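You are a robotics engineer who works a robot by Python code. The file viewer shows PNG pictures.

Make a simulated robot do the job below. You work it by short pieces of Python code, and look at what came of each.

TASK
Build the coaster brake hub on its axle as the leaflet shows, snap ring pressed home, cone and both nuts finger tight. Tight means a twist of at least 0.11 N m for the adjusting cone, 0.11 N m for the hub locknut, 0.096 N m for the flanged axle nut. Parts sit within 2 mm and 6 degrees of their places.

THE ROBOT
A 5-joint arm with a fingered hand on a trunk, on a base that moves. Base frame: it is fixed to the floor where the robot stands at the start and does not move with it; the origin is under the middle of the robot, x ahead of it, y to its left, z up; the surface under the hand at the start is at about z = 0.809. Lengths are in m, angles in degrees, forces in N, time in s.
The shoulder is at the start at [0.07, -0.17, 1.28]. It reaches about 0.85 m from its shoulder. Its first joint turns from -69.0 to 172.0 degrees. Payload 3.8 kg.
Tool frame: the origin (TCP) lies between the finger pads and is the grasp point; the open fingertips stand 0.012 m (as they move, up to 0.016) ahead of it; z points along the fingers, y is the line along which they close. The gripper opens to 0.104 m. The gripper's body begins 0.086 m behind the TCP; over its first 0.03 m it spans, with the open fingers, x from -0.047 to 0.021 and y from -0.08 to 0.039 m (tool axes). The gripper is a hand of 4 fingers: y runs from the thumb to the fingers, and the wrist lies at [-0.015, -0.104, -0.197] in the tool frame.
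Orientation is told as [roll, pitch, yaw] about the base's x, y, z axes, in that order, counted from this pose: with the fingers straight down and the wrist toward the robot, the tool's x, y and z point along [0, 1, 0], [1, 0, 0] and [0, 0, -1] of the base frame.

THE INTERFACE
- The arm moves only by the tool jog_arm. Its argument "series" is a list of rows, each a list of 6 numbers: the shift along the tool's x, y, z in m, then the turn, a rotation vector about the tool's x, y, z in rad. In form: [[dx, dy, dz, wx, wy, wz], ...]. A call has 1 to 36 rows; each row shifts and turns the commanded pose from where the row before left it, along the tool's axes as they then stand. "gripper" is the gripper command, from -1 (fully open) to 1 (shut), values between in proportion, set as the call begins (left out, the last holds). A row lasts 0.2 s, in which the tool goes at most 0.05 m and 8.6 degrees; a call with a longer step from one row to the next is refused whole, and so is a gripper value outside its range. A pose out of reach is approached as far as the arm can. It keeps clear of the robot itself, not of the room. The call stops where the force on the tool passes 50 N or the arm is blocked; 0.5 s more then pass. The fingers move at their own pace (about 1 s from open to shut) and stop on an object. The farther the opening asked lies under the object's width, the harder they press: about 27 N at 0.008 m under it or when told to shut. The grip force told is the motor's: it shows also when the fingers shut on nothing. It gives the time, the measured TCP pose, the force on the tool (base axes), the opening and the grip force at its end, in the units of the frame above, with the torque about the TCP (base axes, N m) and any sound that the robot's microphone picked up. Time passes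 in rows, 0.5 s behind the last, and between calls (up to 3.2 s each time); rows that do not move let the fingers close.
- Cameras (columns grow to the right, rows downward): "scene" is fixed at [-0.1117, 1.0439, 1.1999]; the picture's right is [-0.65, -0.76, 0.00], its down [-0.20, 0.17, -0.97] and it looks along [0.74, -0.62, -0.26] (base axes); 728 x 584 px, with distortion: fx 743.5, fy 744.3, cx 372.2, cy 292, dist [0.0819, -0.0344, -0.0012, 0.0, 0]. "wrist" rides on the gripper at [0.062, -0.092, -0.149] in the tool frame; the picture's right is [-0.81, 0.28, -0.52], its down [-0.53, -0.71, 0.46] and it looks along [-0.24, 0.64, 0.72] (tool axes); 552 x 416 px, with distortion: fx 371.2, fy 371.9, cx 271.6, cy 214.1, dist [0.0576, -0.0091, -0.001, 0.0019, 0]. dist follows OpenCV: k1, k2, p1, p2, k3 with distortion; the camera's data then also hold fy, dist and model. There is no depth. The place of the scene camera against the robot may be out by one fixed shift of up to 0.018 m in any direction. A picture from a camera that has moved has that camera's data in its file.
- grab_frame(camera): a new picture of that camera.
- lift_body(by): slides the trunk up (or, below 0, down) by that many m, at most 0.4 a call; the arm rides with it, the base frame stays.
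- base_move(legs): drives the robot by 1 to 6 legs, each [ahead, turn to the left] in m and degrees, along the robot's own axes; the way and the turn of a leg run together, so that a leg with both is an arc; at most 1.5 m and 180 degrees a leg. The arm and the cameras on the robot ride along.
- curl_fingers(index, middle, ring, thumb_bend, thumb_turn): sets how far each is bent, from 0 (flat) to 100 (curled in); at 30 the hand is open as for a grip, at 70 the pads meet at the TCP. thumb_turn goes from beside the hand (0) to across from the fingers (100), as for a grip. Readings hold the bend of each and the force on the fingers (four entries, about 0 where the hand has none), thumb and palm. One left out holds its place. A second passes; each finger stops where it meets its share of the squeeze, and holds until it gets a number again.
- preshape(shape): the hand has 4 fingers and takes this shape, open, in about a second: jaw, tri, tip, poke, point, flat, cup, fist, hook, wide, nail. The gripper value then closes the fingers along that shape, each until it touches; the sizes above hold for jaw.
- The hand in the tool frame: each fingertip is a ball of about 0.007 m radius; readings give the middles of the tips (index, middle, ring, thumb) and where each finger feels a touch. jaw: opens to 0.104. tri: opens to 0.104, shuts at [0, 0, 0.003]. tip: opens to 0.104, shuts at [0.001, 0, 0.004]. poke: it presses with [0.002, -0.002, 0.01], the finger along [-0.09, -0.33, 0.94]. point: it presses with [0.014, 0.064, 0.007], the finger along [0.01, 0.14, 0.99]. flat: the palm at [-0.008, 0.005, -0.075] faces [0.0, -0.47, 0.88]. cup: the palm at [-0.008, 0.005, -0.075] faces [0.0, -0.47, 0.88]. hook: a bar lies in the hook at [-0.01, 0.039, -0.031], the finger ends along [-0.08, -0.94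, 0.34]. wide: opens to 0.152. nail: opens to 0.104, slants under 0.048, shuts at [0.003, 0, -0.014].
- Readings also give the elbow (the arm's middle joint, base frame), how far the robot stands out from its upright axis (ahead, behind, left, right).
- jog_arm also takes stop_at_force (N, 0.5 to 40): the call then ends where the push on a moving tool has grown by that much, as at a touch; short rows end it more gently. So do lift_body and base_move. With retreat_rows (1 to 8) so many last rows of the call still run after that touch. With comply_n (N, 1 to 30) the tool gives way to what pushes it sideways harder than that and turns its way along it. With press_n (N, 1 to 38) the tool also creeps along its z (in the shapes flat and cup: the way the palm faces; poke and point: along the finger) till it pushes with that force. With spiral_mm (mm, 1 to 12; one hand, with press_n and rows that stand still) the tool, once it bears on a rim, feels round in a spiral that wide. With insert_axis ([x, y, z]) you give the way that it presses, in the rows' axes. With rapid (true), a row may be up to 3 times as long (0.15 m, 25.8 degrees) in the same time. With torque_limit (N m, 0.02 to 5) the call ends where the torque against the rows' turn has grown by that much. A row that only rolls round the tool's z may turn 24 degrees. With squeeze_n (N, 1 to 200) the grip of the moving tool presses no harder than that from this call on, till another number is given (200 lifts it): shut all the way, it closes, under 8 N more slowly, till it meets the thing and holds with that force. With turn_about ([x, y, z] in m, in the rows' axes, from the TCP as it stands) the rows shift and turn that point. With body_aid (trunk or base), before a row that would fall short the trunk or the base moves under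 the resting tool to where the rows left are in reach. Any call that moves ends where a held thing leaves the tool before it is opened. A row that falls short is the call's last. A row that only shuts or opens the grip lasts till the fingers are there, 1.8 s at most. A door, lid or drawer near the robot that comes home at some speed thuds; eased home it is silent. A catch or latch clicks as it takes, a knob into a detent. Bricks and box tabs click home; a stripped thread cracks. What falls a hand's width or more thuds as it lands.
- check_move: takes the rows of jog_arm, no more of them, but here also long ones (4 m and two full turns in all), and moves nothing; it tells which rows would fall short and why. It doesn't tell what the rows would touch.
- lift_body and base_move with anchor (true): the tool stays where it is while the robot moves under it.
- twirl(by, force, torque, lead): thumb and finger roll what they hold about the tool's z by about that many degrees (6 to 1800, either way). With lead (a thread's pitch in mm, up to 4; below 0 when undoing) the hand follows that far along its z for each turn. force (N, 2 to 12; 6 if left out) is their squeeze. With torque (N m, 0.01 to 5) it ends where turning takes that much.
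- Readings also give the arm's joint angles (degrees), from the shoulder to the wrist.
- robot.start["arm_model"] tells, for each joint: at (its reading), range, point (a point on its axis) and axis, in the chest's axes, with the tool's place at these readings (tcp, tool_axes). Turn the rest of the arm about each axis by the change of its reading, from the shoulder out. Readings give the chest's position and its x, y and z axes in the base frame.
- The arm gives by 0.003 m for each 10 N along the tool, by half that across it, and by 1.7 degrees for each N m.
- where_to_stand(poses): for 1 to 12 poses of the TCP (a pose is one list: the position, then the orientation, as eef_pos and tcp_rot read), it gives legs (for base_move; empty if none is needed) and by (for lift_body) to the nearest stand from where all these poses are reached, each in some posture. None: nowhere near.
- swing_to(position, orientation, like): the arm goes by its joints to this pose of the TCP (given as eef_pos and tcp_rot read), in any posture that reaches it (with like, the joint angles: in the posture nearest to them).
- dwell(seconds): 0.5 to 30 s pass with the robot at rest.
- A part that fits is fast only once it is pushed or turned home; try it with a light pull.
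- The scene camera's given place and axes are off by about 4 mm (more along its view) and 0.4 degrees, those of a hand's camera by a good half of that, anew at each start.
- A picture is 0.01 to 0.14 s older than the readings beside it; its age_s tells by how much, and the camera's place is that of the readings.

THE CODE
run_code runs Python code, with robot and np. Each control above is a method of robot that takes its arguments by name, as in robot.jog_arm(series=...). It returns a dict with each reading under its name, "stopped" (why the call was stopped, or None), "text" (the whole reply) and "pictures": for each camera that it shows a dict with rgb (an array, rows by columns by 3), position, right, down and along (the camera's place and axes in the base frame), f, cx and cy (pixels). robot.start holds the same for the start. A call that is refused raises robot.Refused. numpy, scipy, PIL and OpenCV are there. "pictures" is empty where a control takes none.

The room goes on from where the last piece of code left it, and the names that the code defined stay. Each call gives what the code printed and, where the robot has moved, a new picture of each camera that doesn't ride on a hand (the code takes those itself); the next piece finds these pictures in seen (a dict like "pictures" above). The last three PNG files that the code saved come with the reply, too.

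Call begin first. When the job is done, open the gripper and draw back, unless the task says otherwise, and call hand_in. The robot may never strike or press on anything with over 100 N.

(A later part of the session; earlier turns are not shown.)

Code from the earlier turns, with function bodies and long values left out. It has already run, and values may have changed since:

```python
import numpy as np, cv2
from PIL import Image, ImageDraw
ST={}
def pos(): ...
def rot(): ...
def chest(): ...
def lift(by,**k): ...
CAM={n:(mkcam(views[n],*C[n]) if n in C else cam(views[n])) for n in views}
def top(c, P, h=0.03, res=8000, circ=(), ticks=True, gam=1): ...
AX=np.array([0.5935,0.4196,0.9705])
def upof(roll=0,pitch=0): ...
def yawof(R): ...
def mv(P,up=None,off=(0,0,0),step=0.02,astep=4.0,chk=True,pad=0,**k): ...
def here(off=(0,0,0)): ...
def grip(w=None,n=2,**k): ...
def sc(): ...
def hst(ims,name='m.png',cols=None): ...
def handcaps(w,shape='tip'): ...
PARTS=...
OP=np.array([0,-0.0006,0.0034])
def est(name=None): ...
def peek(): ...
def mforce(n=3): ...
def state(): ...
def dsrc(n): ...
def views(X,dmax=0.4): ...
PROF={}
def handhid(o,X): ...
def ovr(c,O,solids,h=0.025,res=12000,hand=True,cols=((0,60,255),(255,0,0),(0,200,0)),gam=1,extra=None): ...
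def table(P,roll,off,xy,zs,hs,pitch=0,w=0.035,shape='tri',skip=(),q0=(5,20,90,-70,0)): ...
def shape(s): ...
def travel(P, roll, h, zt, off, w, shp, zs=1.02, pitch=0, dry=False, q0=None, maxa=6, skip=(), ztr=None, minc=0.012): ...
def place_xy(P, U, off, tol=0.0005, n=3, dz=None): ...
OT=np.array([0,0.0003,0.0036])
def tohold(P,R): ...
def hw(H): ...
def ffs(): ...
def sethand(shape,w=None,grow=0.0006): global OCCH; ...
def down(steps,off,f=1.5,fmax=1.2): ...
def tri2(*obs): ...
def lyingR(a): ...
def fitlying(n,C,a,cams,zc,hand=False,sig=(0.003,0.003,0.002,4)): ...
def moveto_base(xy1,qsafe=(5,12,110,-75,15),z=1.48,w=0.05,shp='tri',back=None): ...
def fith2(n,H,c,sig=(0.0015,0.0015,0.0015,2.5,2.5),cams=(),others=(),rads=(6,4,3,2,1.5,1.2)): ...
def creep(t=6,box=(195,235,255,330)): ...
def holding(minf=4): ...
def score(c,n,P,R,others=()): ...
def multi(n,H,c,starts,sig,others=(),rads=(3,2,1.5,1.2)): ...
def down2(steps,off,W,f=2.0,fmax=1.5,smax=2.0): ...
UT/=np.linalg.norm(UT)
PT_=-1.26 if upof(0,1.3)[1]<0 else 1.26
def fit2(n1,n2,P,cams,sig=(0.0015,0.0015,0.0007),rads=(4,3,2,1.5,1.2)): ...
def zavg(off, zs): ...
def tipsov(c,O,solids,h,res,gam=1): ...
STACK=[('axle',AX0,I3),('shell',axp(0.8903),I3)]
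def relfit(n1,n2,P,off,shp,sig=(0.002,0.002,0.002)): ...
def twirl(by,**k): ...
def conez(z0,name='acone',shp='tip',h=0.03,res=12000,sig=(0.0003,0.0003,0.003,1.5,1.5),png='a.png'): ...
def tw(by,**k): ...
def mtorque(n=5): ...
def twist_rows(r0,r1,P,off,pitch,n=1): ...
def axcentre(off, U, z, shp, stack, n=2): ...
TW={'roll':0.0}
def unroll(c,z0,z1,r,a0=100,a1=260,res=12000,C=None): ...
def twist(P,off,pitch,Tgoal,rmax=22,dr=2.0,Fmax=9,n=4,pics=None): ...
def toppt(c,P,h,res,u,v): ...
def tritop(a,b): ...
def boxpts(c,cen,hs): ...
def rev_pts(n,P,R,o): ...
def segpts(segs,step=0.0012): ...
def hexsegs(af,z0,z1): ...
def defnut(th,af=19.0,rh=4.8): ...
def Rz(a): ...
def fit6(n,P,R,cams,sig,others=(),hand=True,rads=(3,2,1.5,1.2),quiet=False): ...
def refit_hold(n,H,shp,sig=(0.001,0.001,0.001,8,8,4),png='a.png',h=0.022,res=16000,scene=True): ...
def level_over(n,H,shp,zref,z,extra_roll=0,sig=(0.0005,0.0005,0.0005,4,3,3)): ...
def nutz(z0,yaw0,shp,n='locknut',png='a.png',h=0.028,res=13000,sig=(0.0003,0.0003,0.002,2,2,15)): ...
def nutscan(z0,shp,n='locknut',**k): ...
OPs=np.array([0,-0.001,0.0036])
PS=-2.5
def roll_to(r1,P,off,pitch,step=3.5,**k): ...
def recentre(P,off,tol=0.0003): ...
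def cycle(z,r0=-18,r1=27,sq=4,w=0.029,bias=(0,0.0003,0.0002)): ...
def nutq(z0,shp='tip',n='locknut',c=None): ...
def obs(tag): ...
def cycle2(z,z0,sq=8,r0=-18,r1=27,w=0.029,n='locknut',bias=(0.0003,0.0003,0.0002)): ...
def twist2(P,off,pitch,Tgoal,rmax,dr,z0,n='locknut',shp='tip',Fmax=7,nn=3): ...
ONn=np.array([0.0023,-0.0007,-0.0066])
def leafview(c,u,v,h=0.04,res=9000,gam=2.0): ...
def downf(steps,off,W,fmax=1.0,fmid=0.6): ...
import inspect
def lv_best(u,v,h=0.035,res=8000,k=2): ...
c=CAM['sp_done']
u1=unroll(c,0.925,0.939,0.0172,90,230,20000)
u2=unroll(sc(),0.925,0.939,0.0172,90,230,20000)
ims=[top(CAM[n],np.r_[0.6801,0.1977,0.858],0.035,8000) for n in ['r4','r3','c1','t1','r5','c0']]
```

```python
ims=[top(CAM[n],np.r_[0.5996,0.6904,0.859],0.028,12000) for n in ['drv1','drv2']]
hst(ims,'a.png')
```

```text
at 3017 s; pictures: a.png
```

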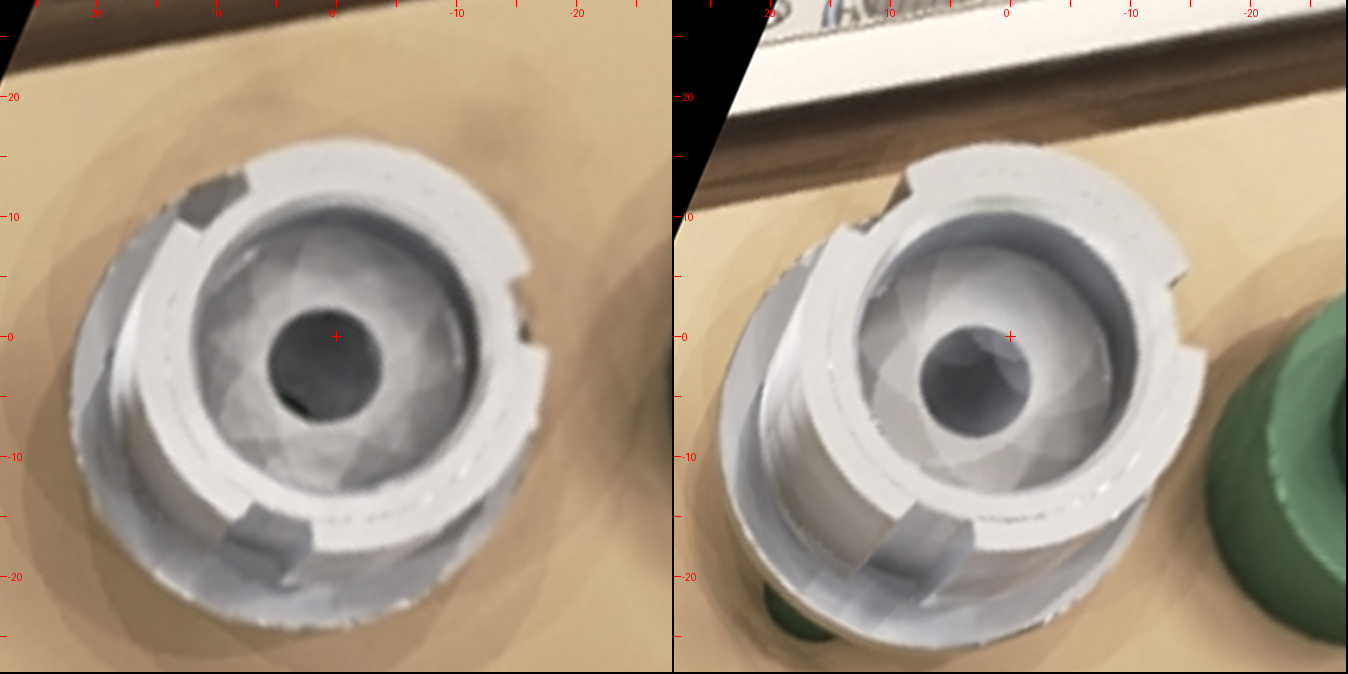

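```python
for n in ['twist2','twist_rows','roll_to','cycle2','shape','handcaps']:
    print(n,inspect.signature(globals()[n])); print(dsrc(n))
print(OP,OPs,OT,PT_,UT,PS)
for c_ in handcaps(0.036,'tip'): print(c_[0],np.round(c_[1],4),np.round(c_[2],4),c_[3])
for roll in (0,4,8,14,20,26):
    table(np.r_[AX[:2],0.9338],roll,OP,state()[1],[1.42],[36,24,12],pitch=0,w=0.036,shape='tip',skip=('hub2','hub5','hub'))
```

```text
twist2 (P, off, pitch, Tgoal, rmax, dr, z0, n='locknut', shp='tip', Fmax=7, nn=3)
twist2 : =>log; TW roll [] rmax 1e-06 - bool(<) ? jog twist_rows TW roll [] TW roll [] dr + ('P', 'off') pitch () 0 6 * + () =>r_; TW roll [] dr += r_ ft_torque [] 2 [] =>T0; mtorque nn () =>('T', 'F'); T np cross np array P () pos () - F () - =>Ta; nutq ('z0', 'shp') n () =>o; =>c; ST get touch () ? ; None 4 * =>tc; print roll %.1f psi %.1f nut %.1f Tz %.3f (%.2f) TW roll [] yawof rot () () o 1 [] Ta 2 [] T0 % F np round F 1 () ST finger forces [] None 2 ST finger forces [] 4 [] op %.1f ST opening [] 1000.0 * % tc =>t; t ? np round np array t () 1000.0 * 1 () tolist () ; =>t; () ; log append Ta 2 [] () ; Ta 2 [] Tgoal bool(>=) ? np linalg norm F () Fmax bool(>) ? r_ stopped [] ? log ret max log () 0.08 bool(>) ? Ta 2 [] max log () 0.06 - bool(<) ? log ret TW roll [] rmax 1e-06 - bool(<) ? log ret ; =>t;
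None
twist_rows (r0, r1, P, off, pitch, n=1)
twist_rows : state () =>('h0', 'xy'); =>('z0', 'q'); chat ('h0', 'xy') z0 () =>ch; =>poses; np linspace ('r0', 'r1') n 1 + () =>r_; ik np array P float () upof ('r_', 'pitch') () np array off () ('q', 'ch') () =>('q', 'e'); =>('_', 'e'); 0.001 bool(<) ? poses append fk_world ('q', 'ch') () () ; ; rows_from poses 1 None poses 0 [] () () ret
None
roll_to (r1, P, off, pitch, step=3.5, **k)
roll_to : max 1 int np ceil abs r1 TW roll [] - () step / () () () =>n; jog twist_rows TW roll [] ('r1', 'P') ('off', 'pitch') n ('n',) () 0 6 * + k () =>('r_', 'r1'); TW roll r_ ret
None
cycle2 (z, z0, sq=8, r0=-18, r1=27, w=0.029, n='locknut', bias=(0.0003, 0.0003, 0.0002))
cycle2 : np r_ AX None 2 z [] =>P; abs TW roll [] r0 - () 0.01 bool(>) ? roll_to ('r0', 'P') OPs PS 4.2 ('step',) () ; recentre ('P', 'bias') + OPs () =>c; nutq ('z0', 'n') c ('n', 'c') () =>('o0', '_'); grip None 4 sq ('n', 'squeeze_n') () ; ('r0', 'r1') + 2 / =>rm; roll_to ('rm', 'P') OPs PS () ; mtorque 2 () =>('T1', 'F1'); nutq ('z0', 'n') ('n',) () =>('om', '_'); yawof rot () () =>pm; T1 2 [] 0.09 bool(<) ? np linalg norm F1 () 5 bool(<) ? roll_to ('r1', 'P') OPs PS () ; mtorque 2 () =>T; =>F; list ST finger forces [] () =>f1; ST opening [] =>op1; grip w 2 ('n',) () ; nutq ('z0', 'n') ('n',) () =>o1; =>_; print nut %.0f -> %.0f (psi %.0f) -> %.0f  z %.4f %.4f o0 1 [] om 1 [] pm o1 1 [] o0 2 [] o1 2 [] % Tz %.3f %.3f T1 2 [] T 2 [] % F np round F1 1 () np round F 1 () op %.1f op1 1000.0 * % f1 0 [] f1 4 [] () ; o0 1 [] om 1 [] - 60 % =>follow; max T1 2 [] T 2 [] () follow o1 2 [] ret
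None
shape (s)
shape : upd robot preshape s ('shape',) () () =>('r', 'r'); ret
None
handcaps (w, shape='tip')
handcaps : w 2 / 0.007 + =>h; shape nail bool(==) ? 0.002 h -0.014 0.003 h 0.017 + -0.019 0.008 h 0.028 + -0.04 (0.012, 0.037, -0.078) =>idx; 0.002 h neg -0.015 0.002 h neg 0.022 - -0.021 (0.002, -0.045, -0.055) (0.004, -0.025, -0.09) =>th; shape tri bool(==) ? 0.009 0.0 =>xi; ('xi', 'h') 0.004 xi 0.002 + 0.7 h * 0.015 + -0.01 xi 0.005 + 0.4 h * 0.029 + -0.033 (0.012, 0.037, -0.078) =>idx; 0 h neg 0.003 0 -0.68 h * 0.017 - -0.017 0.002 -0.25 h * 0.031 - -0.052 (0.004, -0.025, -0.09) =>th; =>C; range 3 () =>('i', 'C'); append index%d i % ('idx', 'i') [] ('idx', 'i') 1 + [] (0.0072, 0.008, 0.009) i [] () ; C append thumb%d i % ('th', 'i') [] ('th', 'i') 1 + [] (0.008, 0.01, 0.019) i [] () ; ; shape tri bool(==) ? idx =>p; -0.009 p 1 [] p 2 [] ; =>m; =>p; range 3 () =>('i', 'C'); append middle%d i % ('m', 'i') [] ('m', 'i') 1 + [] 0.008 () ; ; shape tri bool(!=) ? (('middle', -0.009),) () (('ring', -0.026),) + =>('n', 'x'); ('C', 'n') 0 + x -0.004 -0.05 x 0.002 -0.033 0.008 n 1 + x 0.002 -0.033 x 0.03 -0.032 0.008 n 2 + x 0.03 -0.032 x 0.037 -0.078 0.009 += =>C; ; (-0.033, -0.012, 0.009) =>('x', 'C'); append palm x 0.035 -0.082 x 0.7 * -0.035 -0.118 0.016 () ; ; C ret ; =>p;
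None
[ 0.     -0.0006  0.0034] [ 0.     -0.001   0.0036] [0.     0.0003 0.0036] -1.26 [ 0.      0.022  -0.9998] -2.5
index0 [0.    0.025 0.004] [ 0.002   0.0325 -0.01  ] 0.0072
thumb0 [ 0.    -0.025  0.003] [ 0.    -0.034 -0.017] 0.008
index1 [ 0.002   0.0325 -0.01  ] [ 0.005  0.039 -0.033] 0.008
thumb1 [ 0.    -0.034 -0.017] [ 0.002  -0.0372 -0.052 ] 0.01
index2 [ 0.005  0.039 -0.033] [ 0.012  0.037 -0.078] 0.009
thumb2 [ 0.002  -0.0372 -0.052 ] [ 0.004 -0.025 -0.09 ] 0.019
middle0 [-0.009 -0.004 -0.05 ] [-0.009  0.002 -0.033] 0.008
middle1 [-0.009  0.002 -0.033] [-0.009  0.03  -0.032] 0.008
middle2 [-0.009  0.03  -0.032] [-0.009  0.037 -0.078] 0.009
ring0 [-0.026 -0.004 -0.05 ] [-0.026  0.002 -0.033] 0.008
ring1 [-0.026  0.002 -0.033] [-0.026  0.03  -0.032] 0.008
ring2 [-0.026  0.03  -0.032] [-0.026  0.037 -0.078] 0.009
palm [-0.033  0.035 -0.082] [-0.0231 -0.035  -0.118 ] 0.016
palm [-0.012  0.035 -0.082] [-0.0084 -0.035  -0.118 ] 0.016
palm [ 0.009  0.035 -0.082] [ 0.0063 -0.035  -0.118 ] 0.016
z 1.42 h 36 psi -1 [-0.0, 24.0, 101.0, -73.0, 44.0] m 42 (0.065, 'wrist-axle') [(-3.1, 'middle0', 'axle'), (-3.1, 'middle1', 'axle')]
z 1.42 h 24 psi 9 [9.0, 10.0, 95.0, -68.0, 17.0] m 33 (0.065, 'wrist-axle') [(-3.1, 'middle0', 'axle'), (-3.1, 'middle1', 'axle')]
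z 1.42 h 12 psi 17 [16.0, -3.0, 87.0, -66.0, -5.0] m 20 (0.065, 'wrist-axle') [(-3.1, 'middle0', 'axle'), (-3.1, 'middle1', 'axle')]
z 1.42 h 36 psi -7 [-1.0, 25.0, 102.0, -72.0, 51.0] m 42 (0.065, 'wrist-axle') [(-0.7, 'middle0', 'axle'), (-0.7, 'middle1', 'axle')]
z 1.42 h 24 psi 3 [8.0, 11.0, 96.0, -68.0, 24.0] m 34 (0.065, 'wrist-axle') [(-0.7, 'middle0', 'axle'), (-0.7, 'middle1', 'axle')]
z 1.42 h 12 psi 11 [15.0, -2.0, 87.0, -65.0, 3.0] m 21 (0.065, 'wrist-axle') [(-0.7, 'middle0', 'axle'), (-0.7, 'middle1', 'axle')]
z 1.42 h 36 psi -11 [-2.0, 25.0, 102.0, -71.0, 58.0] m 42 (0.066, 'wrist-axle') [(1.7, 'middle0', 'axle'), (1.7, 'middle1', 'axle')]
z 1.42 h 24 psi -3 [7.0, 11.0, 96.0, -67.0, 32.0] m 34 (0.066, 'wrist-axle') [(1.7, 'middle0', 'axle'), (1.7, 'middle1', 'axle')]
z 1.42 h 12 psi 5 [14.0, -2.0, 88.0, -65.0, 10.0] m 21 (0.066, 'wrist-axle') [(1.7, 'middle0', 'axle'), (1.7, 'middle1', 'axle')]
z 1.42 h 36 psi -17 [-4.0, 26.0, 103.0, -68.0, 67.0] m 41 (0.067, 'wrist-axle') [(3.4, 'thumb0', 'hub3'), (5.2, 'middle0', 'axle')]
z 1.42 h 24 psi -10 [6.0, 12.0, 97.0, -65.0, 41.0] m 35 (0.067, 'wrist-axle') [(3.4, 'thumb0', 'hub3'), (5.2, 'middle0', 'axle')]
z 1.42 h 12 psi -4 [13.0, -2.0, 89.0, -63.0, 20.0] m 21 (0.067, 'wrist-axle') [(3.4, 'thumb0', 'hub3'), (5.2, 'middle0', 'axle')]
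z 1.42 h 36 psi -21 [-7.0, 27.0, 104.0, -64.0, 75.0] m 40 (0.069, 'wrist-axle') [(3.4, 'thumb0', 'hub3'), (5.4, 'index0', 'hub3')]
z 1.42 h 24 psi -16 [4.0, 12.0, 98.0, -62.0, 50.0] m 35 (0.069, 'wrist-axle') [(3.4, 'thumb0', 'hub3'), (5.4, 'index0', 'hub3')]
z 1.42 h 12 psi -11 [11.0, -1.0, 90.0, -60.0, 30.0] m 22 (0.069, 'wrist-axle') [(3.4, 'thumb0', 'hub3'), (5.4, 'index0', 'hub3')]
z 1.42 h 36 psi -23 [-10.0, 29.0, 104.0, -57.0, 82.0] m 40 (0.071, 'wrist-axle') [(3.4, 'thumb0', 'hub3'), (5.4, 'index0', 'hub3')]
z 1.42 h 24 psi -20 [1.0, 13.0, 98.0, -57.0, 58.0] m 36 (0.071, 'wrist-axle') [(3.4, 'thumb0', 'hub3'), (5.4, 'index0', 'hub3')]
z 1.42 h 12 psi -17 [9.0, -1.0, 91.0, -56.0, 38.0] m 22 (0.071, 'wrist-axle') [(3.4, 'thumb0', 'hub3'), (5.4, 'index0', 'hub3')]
at 3017 s; pictures: none, as the robot has not moved
```

```python
lift(0.015); print(chest()[0][2], here(ONn))
shape('tip'); grip(0.044,3)
travel(np.r_[AX[:2],1.0],27,12,1.48,OPs,0.044,'tip',zs=1.0,pitch=PS)
print(ST['stopped'],here(OPs))
```

```text
NEW out of reach, approached as far as the arm can row 1
1.4854 [0.5948 0.4194 0.9963]
travel (0.0288, (28.8, 'thumb0', 'axle'), (0.125, 'wrist-axle'), [0.596, 0.417, 1.004]) 0.988 psi -17.0 q [7.0, -1.0, 93.0, -53.0, 37.0] end (0.0292, (29.2, 'thumb0', 'axle'), (0.122, 'wrist-axle'))
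 t 3026.6 p [0.5925, 0.4221, 1.0102] rpy [26.9, -2.1, -16.7] F [-0.2, -0.1, 0.2] T [0.0, 0.01, -0.01] op 0.0455 g 0.1 q [7.5, -0.9, 92.8, -53.8, 37.4] base [0.0053, 0.4256, 12.3] cz 1.4853
None [0.5921 0.4239 1.007 ]
at 3027 s; pictures: scene
```

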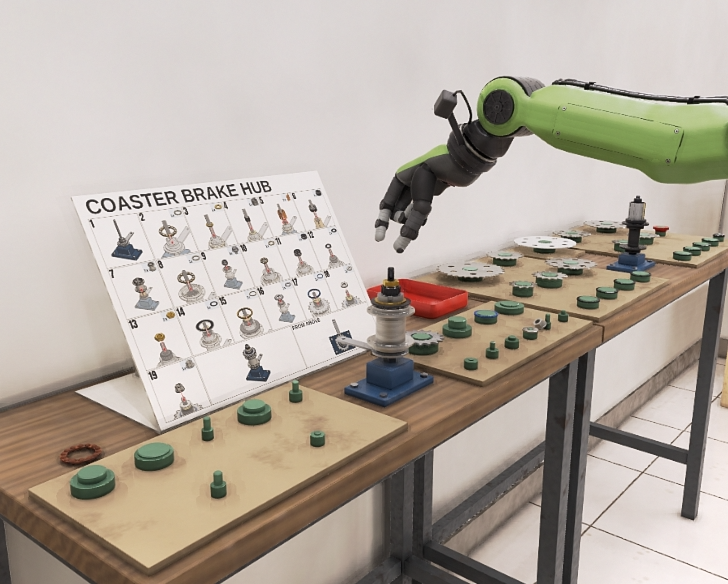

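```python
print(dsrc('recentre')); print(dsrc('nutq'))
U=upof(27,PS); est()
mv(np.r_[AX[:2],1.0],U,OPs,1); place_xy(np.r_[AX[:2],1.0],U,OPs)
W=mforce()
ok=downf([0.03,0.015,0.008],OPs,W)
c=est(); print(here(OPs),ST['fingertips'])
def groove(show=True):
    s_=sc(); c=est()
    u1=unroll(c,0.925,0.939,0.0172,90,230,20000); u2=unroll(s_,0.925,0.939,0.0172,90,230,20000)
    out=[]
    for u in (u1,u2):
        im=Image.fromarray(u); d=ImageDraw.Draw(im)
        for a in range(90,231,10):
            x=(a-90)*u.shape[1]/140; d.line([x,0,x,12],fill=(255,0,0)); d.text((x+2,12),str(a),fill=(255,0,0))
        out.append(np.array(im))
    O=np.r_[AX[:2],0.935]
    hst(out+[np.hstack([ovr(c,O,[],0.03,7000),ovr(s_,O,[],0.03,7000)])],'a.png',cols=1)
groove()
```

```text
recentre : range 2 () =>i; est () =>c; np array P () here off () - =>d; np abs d () max () tol 0.0001 i * 3 * + bool(<) ? i 1 bool(==) ? ; c ret nudge ('d', 'c') n [] 12 bool(>=) ? 0.9 0.5 * () ; ; ret
None
nutq : c ? est () c =>c; sethand shp max ST opening [] 0.02 () ('w',) () ; =>out; (0, 15, 30, 45) =>y; fit6 n np r_ AX None 2 z0 [] Rz y () c (0.0003, 0.0003, 0.001, 0.5, 0.5, 12) STACK True ('others', 'quiet') () =>('P', 'R'); out append score ('c', 'n') ('P', 'R') list STACK () () np degrees np arctan2 R (1, 0) [] R (0, 0) [] () () 60 % P 2 [] () ; ; out sort True ('reverse',) () ; out 0 [] c ret Exception ? =>e; None =>e; None =>e;
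None
[0.5935 0.4195 0.9701] [-0.27  0.    0.  ] [0.0, 0.0, 0.0, 0.0, 0.0, 0.0] 
[0.5946 0.4198 0.9549] [-0.03 -0.14 -0.04] [0.0, 0.1, 0.1, 0.0, 0.0, 0.0] 
[0.5945 0.4211 0.9472] [-0.11  0.21  0.1 ] [0.0, 0.1, 0.0, 0.0, 0.1, 0.1] 
[0.5944 0.4198 0.947 ] [[0.0002, 0.029, 0.0041], [-0.0082, -0.0041, -0.0468], [-0.025, -0.0072, -0.0551], [0.0005, -0.0291, 0.0028]]
at 3037 s; pictures: scene, a.png
```

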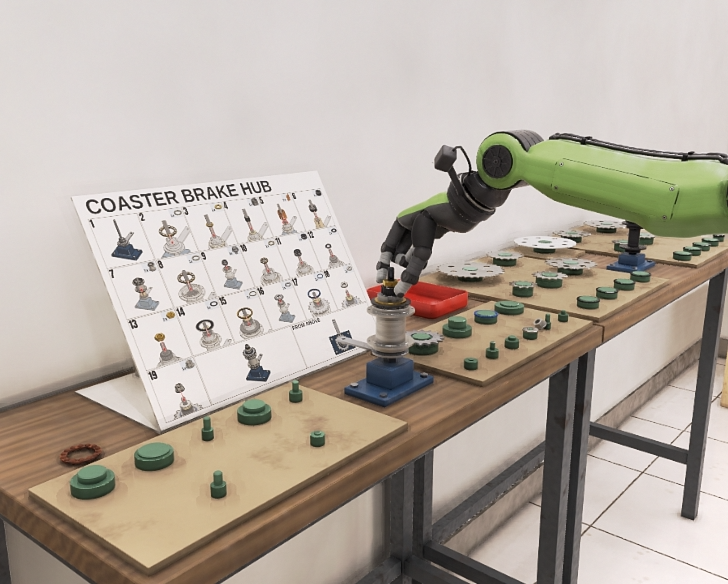

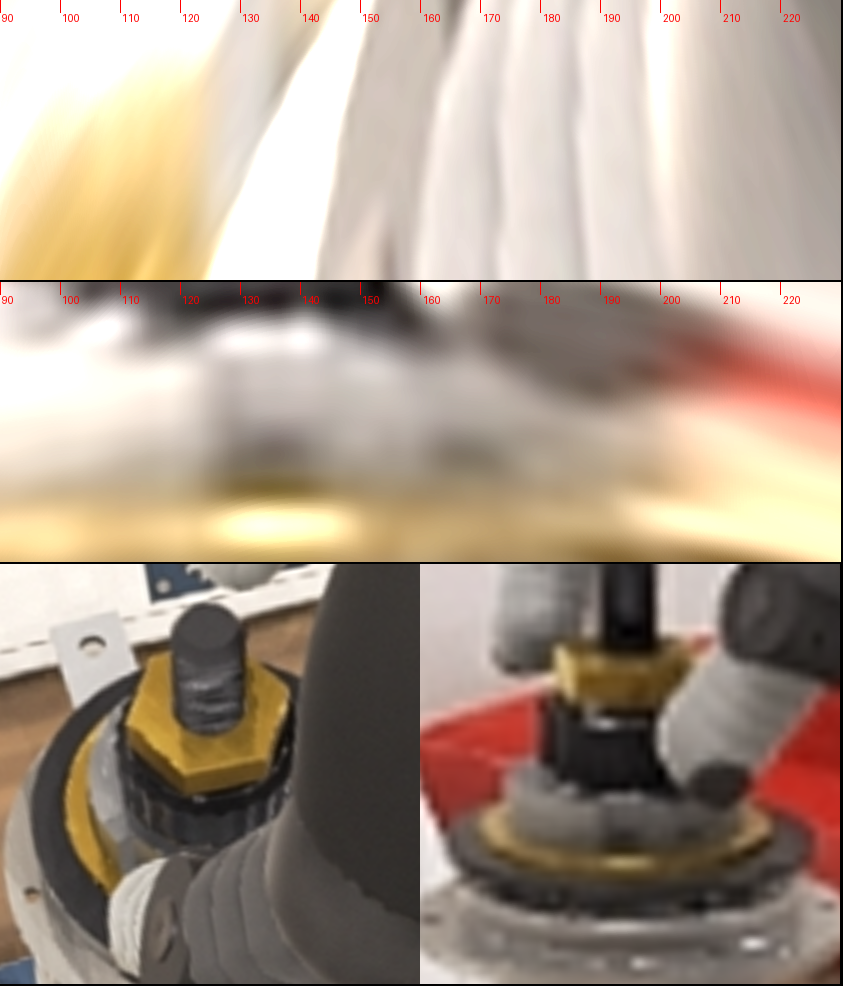

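```python
ok=downf([0.007,0.003],OPs,W)
Pd=np.r_[AX[:2],0.9343]
est(); d=here(OPs)[2]-Pd[2]; print(d)
ok=downf([d],OPs,W)
recentre(Pd+[0.0003,0.0003,0],OPs); est(); print(here(OPs),ST['finger forces'])
T0,F0=mtorque(4); print(T0,F0)
grip(None,5,squeeze_n=4); print(ST['opening'],ST['finger forces'],ST.get('touch'))
T1,F1=mtorque(4); print(T1,F1)
TW['roll']=27
def tzs(P,n=4):
    T,F=mtorque(n); Ta=T-np.cross(np.array(P)-pos(),F); return Ta[2],F
print(tzs(Pd))
if 0.030<ST['opening']<0.037 and np.linalg.norm(F1-F0)<3:
    for r1 in (25,23):
        roll_to(r1,Pd,OPs,PS,step=1); print(r1,yawof(rot()),tzs(Pd),ST['finger forces'])
groove()
```

```text
[0.5944 0.421  0.94  ] [-0.33 -0.23 -0.04] [0.0, 0.0, 0.1, 0.0, 0.0, 0.0] 
[0.5939 0.4186 0.9376] [ 0.18 -0.39 -0.12] [0.0, 0.0, 0.1, 0.1, 0.0, 0.1] 
0.0026540075503321825
[0.5957 0.4199 0.9343] [0.01 0.01 0.13] [0.0, 0.1, 0.1, 0.0, 0.0, 0.0] 
[0.5942 0.4195 0.9338] [0.1, 0.1, 0.1, 0.0, 0.1, 0.0]
[-0.      0.0175 -0.0125] [-0.0825 -0.0575 -0.0175]
0.0327 [2.2, 0.0, 0.0, 0.0, 4.1, 0.1] [[-0.0002, 0.0168, 0.0038], None, None, [-0.0046, -0.0274, 0.0113]]
[0.025  0.05   0.0075] [-1.7825  1.205   0.305 ]
(np.float64(-0.0013010000000000597), array([-1.55  ,  1.4275,  0.3225]))
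25 -15.200000000000003 (np.float64(-0.0054880000000001265), array([-1.63,  2.33,  0.17])) [1.9, 0.0, 0.0, 0.0, 4.1, 0.0]
23 -13.500000000000002 (np.float64(0.012309750000000008), array([-1.33  ,  0.5525,  0.4875])) [2.4, 0.0, 0.0, 0.1, 3.7, 0.0]
at 3056 s; pictures: scene, a.png
```

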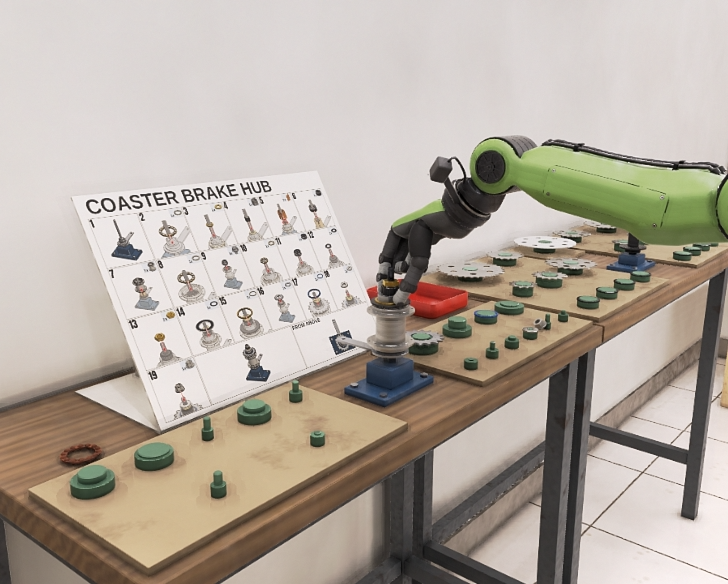

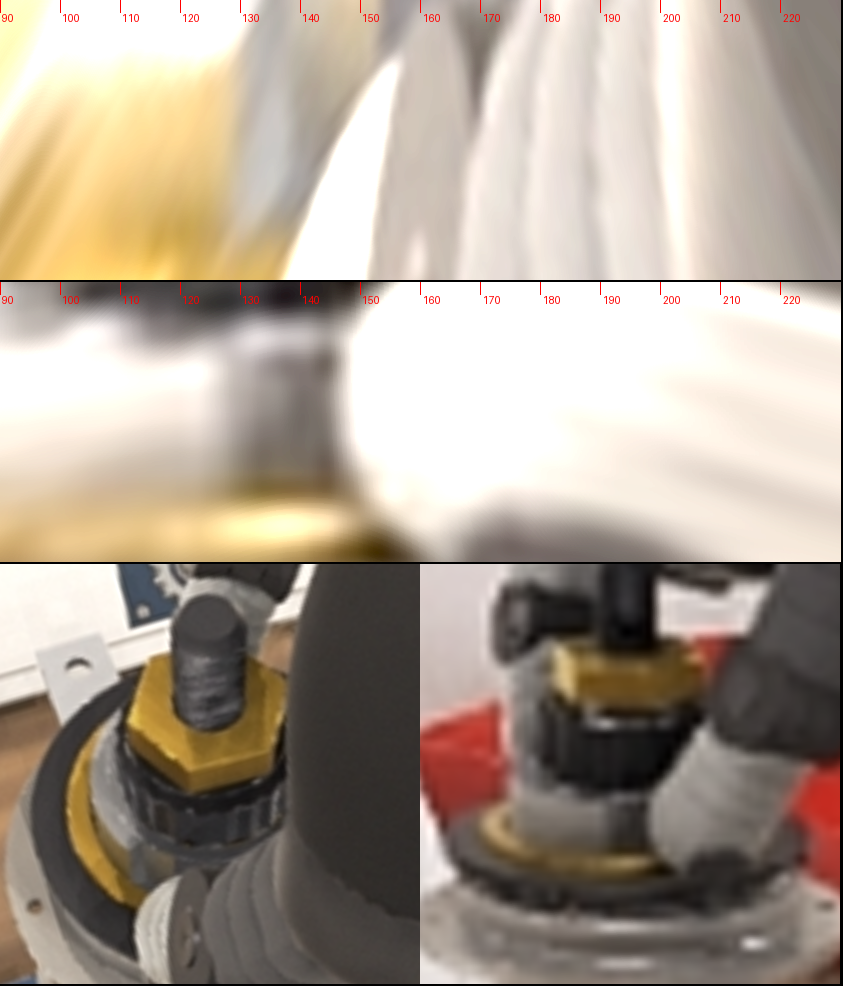

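```python
for r1 in (20,17,14,11):
    roll_to(r1,Pd,OPs,PS,step=1.5); tz,F=tzs(Pd,3); print(r1,round(yawof(rot()),1),round(tz,3),np.round(F,1),ST['finger forces'],ST.get('touch'))
    if abs(tz)>0.04 or np.linalg.norm(F)>5 or ST['finger forces'][1]>0.5: break
groove()
```

```text
20 -10.0 -0.012 [-1.1  0.6 -0.3] [2.4, 0.0, 0.1, 0.0, 3.3, 0.0] [[-0.0012, 0.0168, 0.0056], None, None, [-0.0056, -0.0268, 0.0103]]
17 -6.6 -0.035 [-1.2  0.6  0.4] [2.3, 0.0, 0.1, 0.0, 3.4, 0.1] [[-0.0008, 0.0158, 0.0057], None, None, [-0.0052, -0.0272, 0.0107]]
14 -3.1 -0.041 [-0.9  0.3  0.1] [2.5, 0.0, 0.1, 0.1, 3.3, 0.1] [[-0.0008, 0.0165, 0.0043], None, None, [-0.0055, -0.0265, 0.0111]]
at 3062 s; pictures: scene, a.png
```

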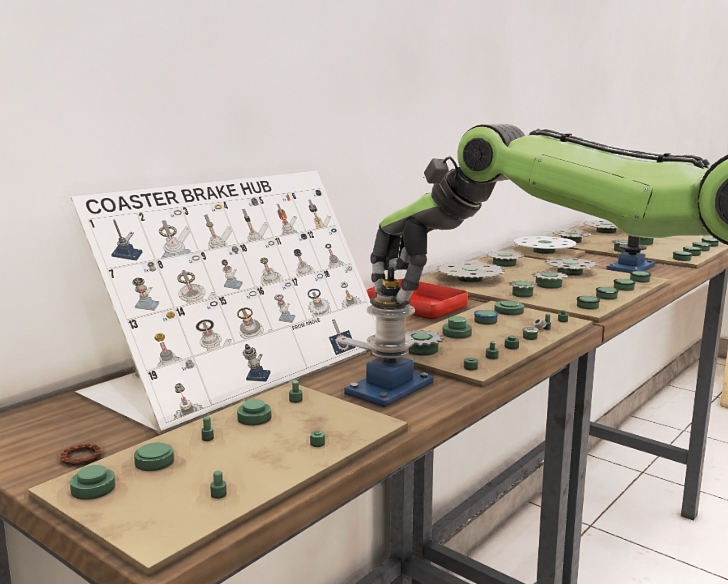

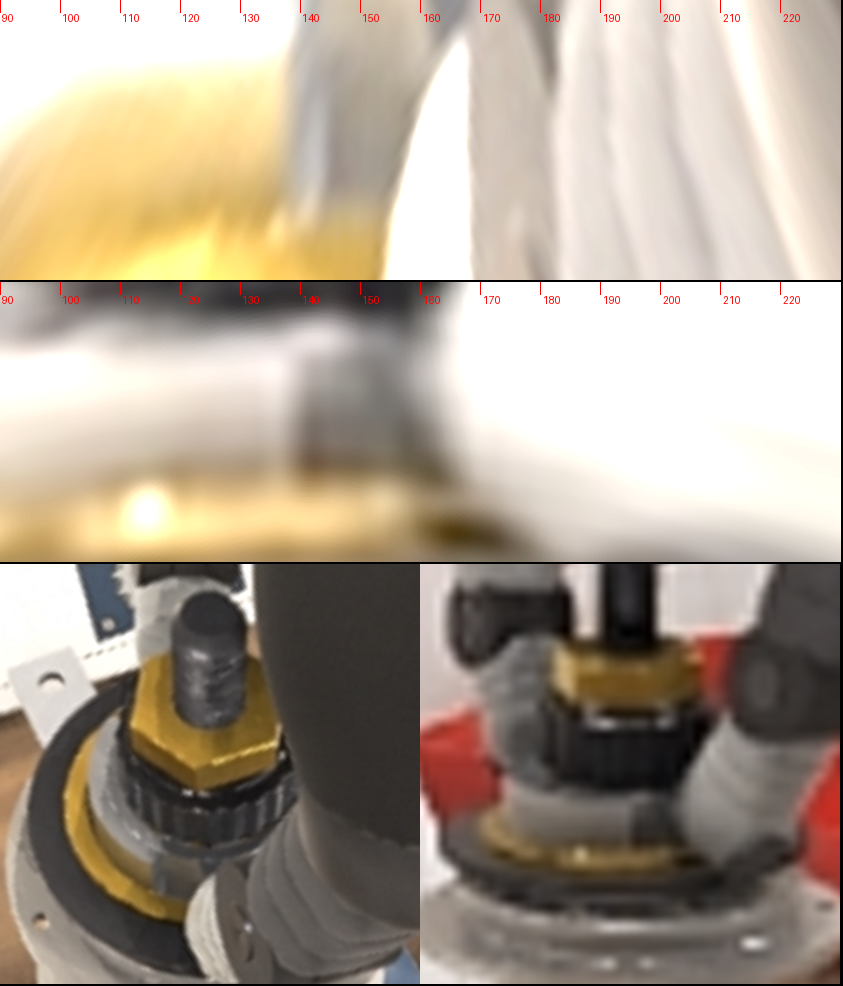

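```python
O=np.r_[AX[:2],0.927]
s1=sc(); a1=ovr(s1,O,[],0.04,9000)
grip(0.046,3); print(ST['finger forces'])
lift(0.012); print(ST['finger forces'])
s2=sc(); a2=ovr(s2,O,[],0.04,9000)
groove()
hst([a1,a2],'b.png')
```

```text
[0.0, 0.0, 0.0, 0.0, 0.0, 0.0]
[0.0, 0.0, 0.0, 0.0, 0.1, 0.1]
at 3065 s; pictures: scene, a.png, b.png
```

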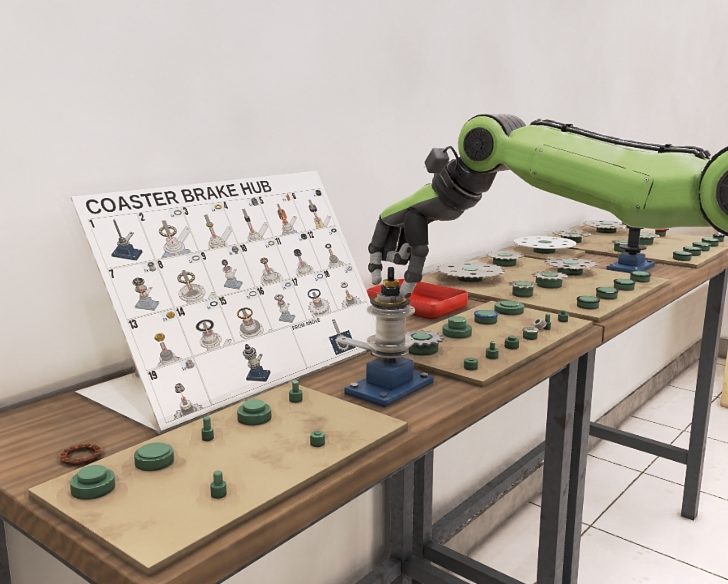

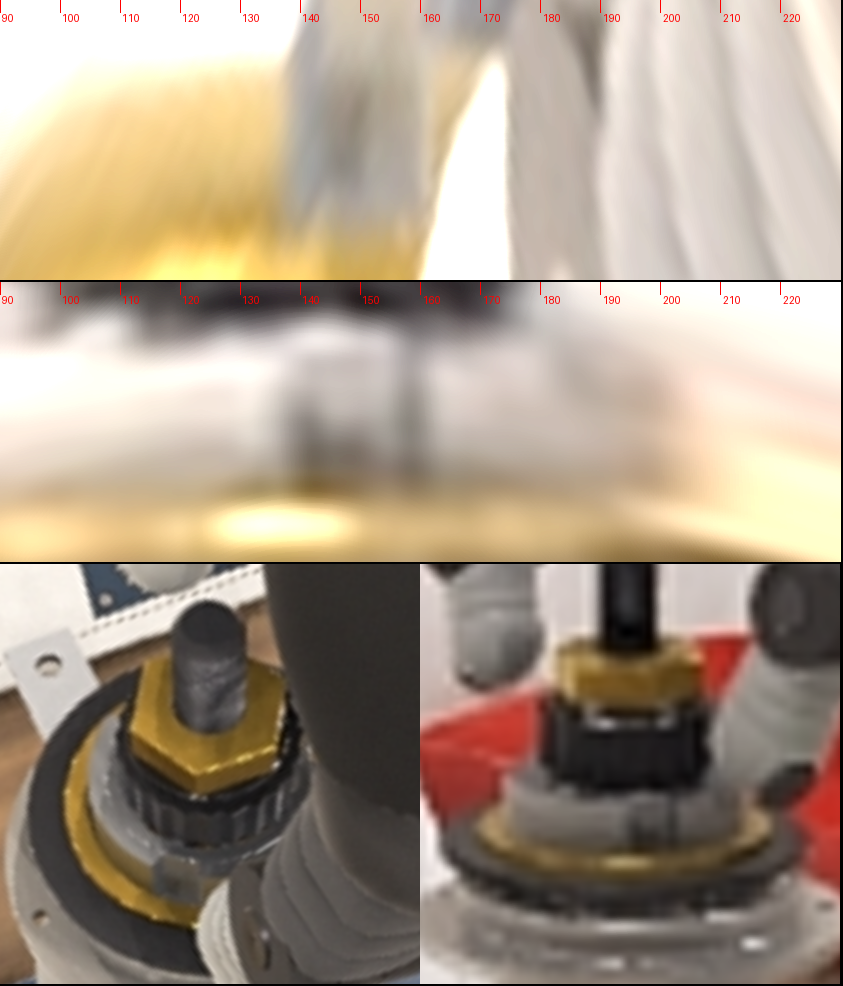

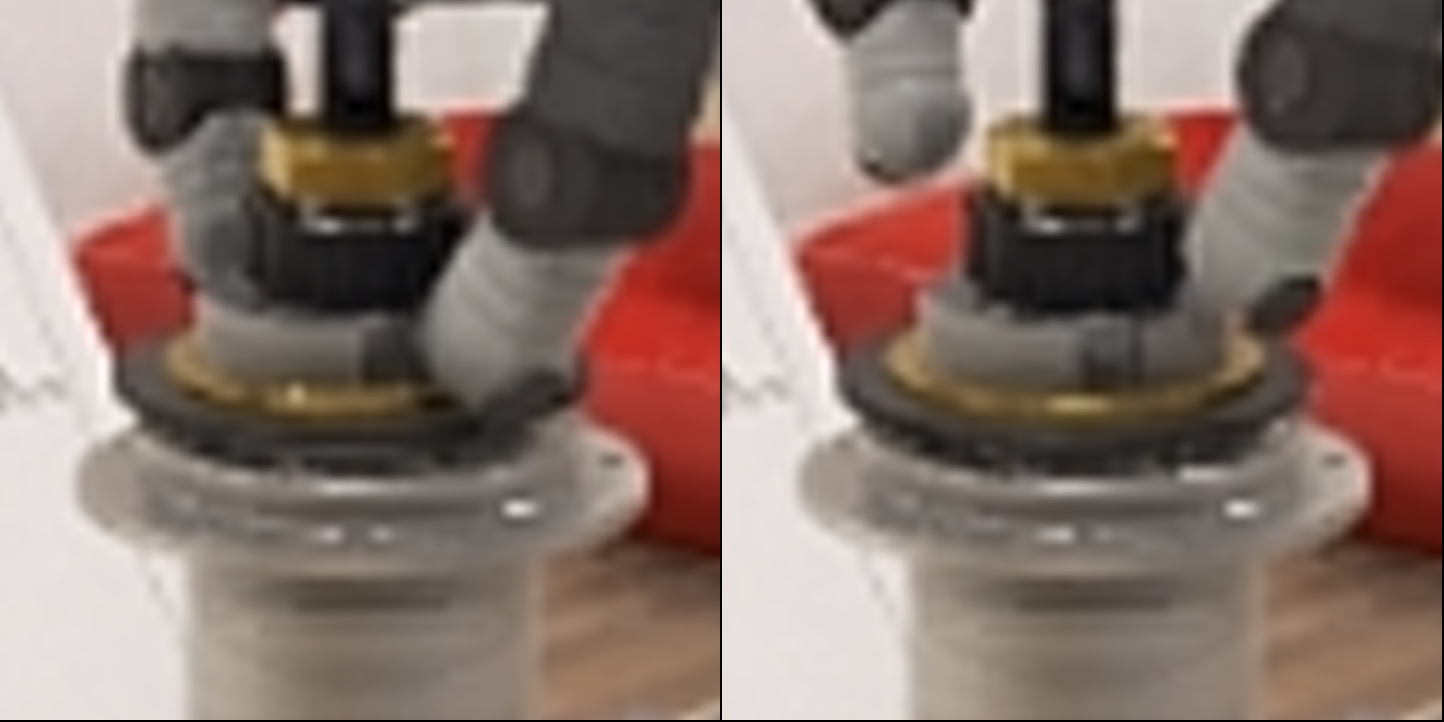

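```python
Pu=Pd+[0,0,0.012]
roll_to(19,Pu,OPs,PS,step=2.5)
W=mforce(); est(); Pd=np.r_[AX[:2],0.9346]
ok=downf([here(OPs)[2]-Pd[2]-0.004,0.004],OPs,W)
recentre(Pd+[0.0003,0.0003,0],OPs); est(); print(here(OPs),ST['finger forces'])
grip(None,5,squeeze_n=4); print(ST['opening'],ST['finger forces'],ST.get('touch'),yawof(rot()))
if 0.030<ST['opening']<0.037:
    for r1 in (16,13,10):
        roll_to(r1,Pd,OPs,PS,step=1.5); tz,F=tzs(Pd,3); print(r1,round(yawof(rot()),1),round(tz,3),np.round(F,1),ST['finger forces'],ST.get('touch'))
        if abs(tz)>0.06 or np.linalg.norm(F)>5 or ST['finger forces'][1]>0.5: break
grip(0.046,3); lift(0.014)
groove()
```

```text
[0.5948 0.4199 0.9382] [0.29 0.03 0.32] [0.0, 0.1, 0.0, 0.0, 0.0, 0.0] 
[0.5939 0.4215 0.9346] [-0.1   0.01  0.29] [0.1, 0.0, 0.1, 0.1, 0.0, 0.0] 
[0.5941 0.4198 0.935 ] [0.0, 0.0, 0.1, 0.0, 0.0, 0.0]
0.0288 [4.1, 0.0, 0.1, 0.0, 4.1, 0.0] [[0.0002, 0.0149, 0.0059], None, None, [0.0001, -0.0191, 0.0037]] -8.9
at 3074 s; pictures: scene, a.png
```

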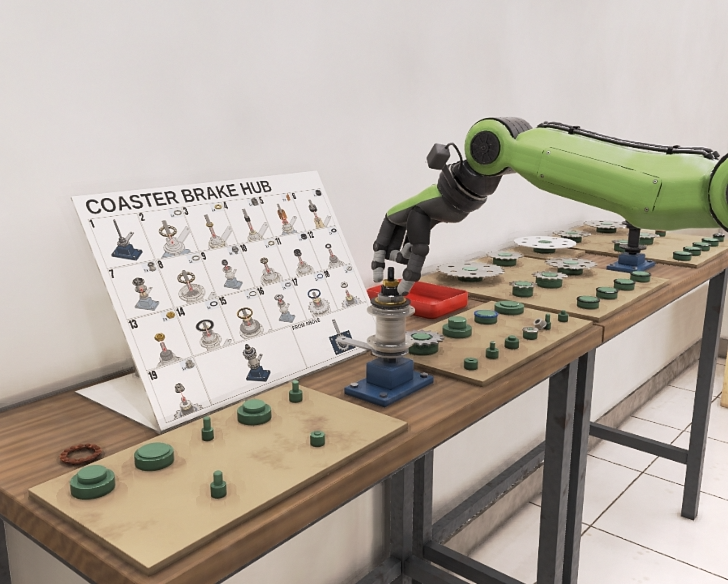

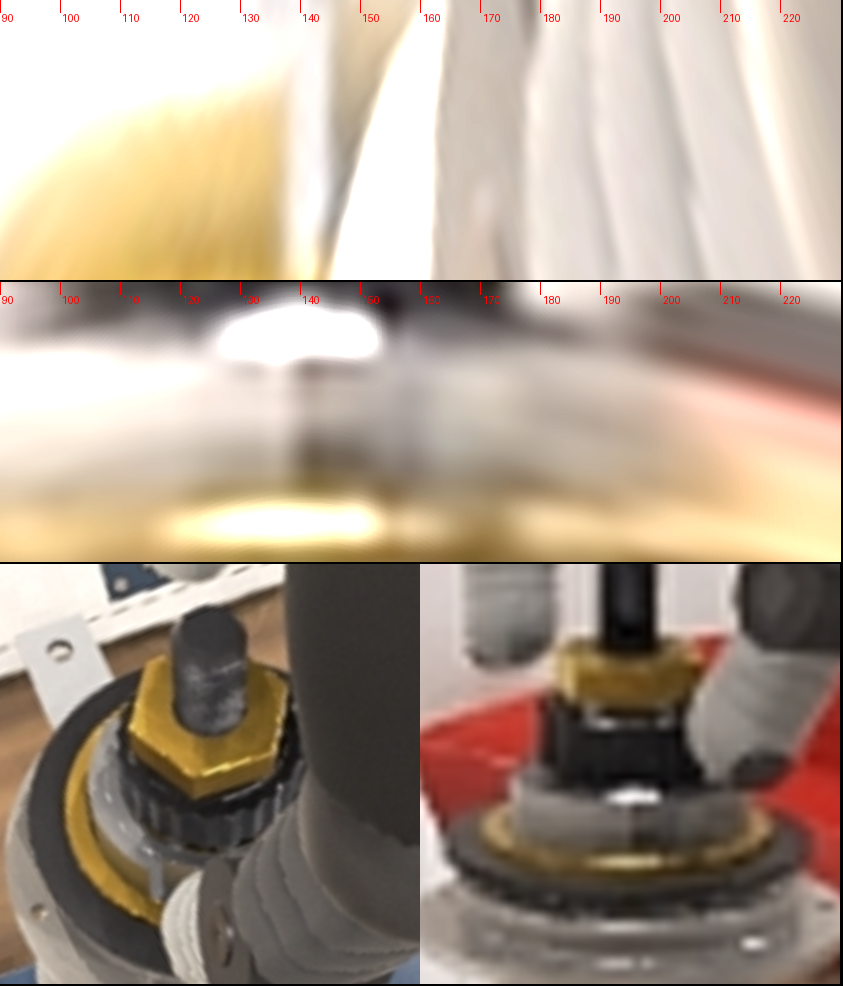

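```python
W=mforce(); est()
ok=downf([here(OPs)[2]-Pd[2]-0.004,0.004],OPs,W)
recentre(Pd+[0.0003,0.0003,0],OPs); est(); print(here(OPs),ST['finger forces'])
grip(None,5,squeeze_n=4); tc=ST.get('touch'); print(ST['opening'],ST['finger forces'],tc,yawof(rot()))
if 0.0275<ST['opening']<0.037:
    for r1 in (16,13,10):
        roll_to(r1,Pd,OPs,PS,step=1.5); tz,F=tzs(Pd,3); print(r1,round(yawof(rot()),1),round(tz,3),np.round(F,1),ST['finger forces'],ST.get('touch'))
        if abs(tz)>0.06 or np.linalg.norm(F)>5 or ST['finger forces'][1]>0.5: break
grip(0.046,3); lift(0.035)
groove()
```

```text
[0.5946 0.4217 0.9398] [ 0.26  0.14 -0.51] [0.1, 0.0, 0.1, 0.0, 0.1, 0.0] 
[0.5943 0.4195 0.9352] [-0.23 -0.04 -0.43] [0.0, 0.0, 0.0, 0.1, 0.1, 0.1] 
[0.5937 0.4196 0.9346] [0.1, 0.0, 0.0, 0.0, 0.0, 0.0]
0.0279 [4.4, 0.0, 0.0, 0.0, 4.6, 0.0] [[-0.0017, 0.0164, 0.0058], None, None, [-0.005, -0.0266, 0.0115]] -8.9
16 -5.5 0.007 [-0.2  0.3  0.9] [3.9, 0.0, 0.0, 0.0, 4.0, 0.1] [[-0.0017, 0.0155, 0.006], None, None, [-0.0011, -0.018, 0.004]]
13 -1.6 -0.01 [-0.5 -0.1  0.7] [3.9, 0.1, 0.0, 0.0, 4.1, 0.1] [[-0.0018, 0.0161, 0.0061], None, None, [-0.0006, -0.0179, 0.0046]]
10 2.2 -0.02 [0.4 0.1 1.2] [4.3, 0.0, 0.0, 0.0, 3.8, 0.0] [[-0.0009, 0.0174, 0.0063], None, None, [-0.0009, -0.018, 0.0051]]
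at 3090 s; pictures: scene, a.png
```

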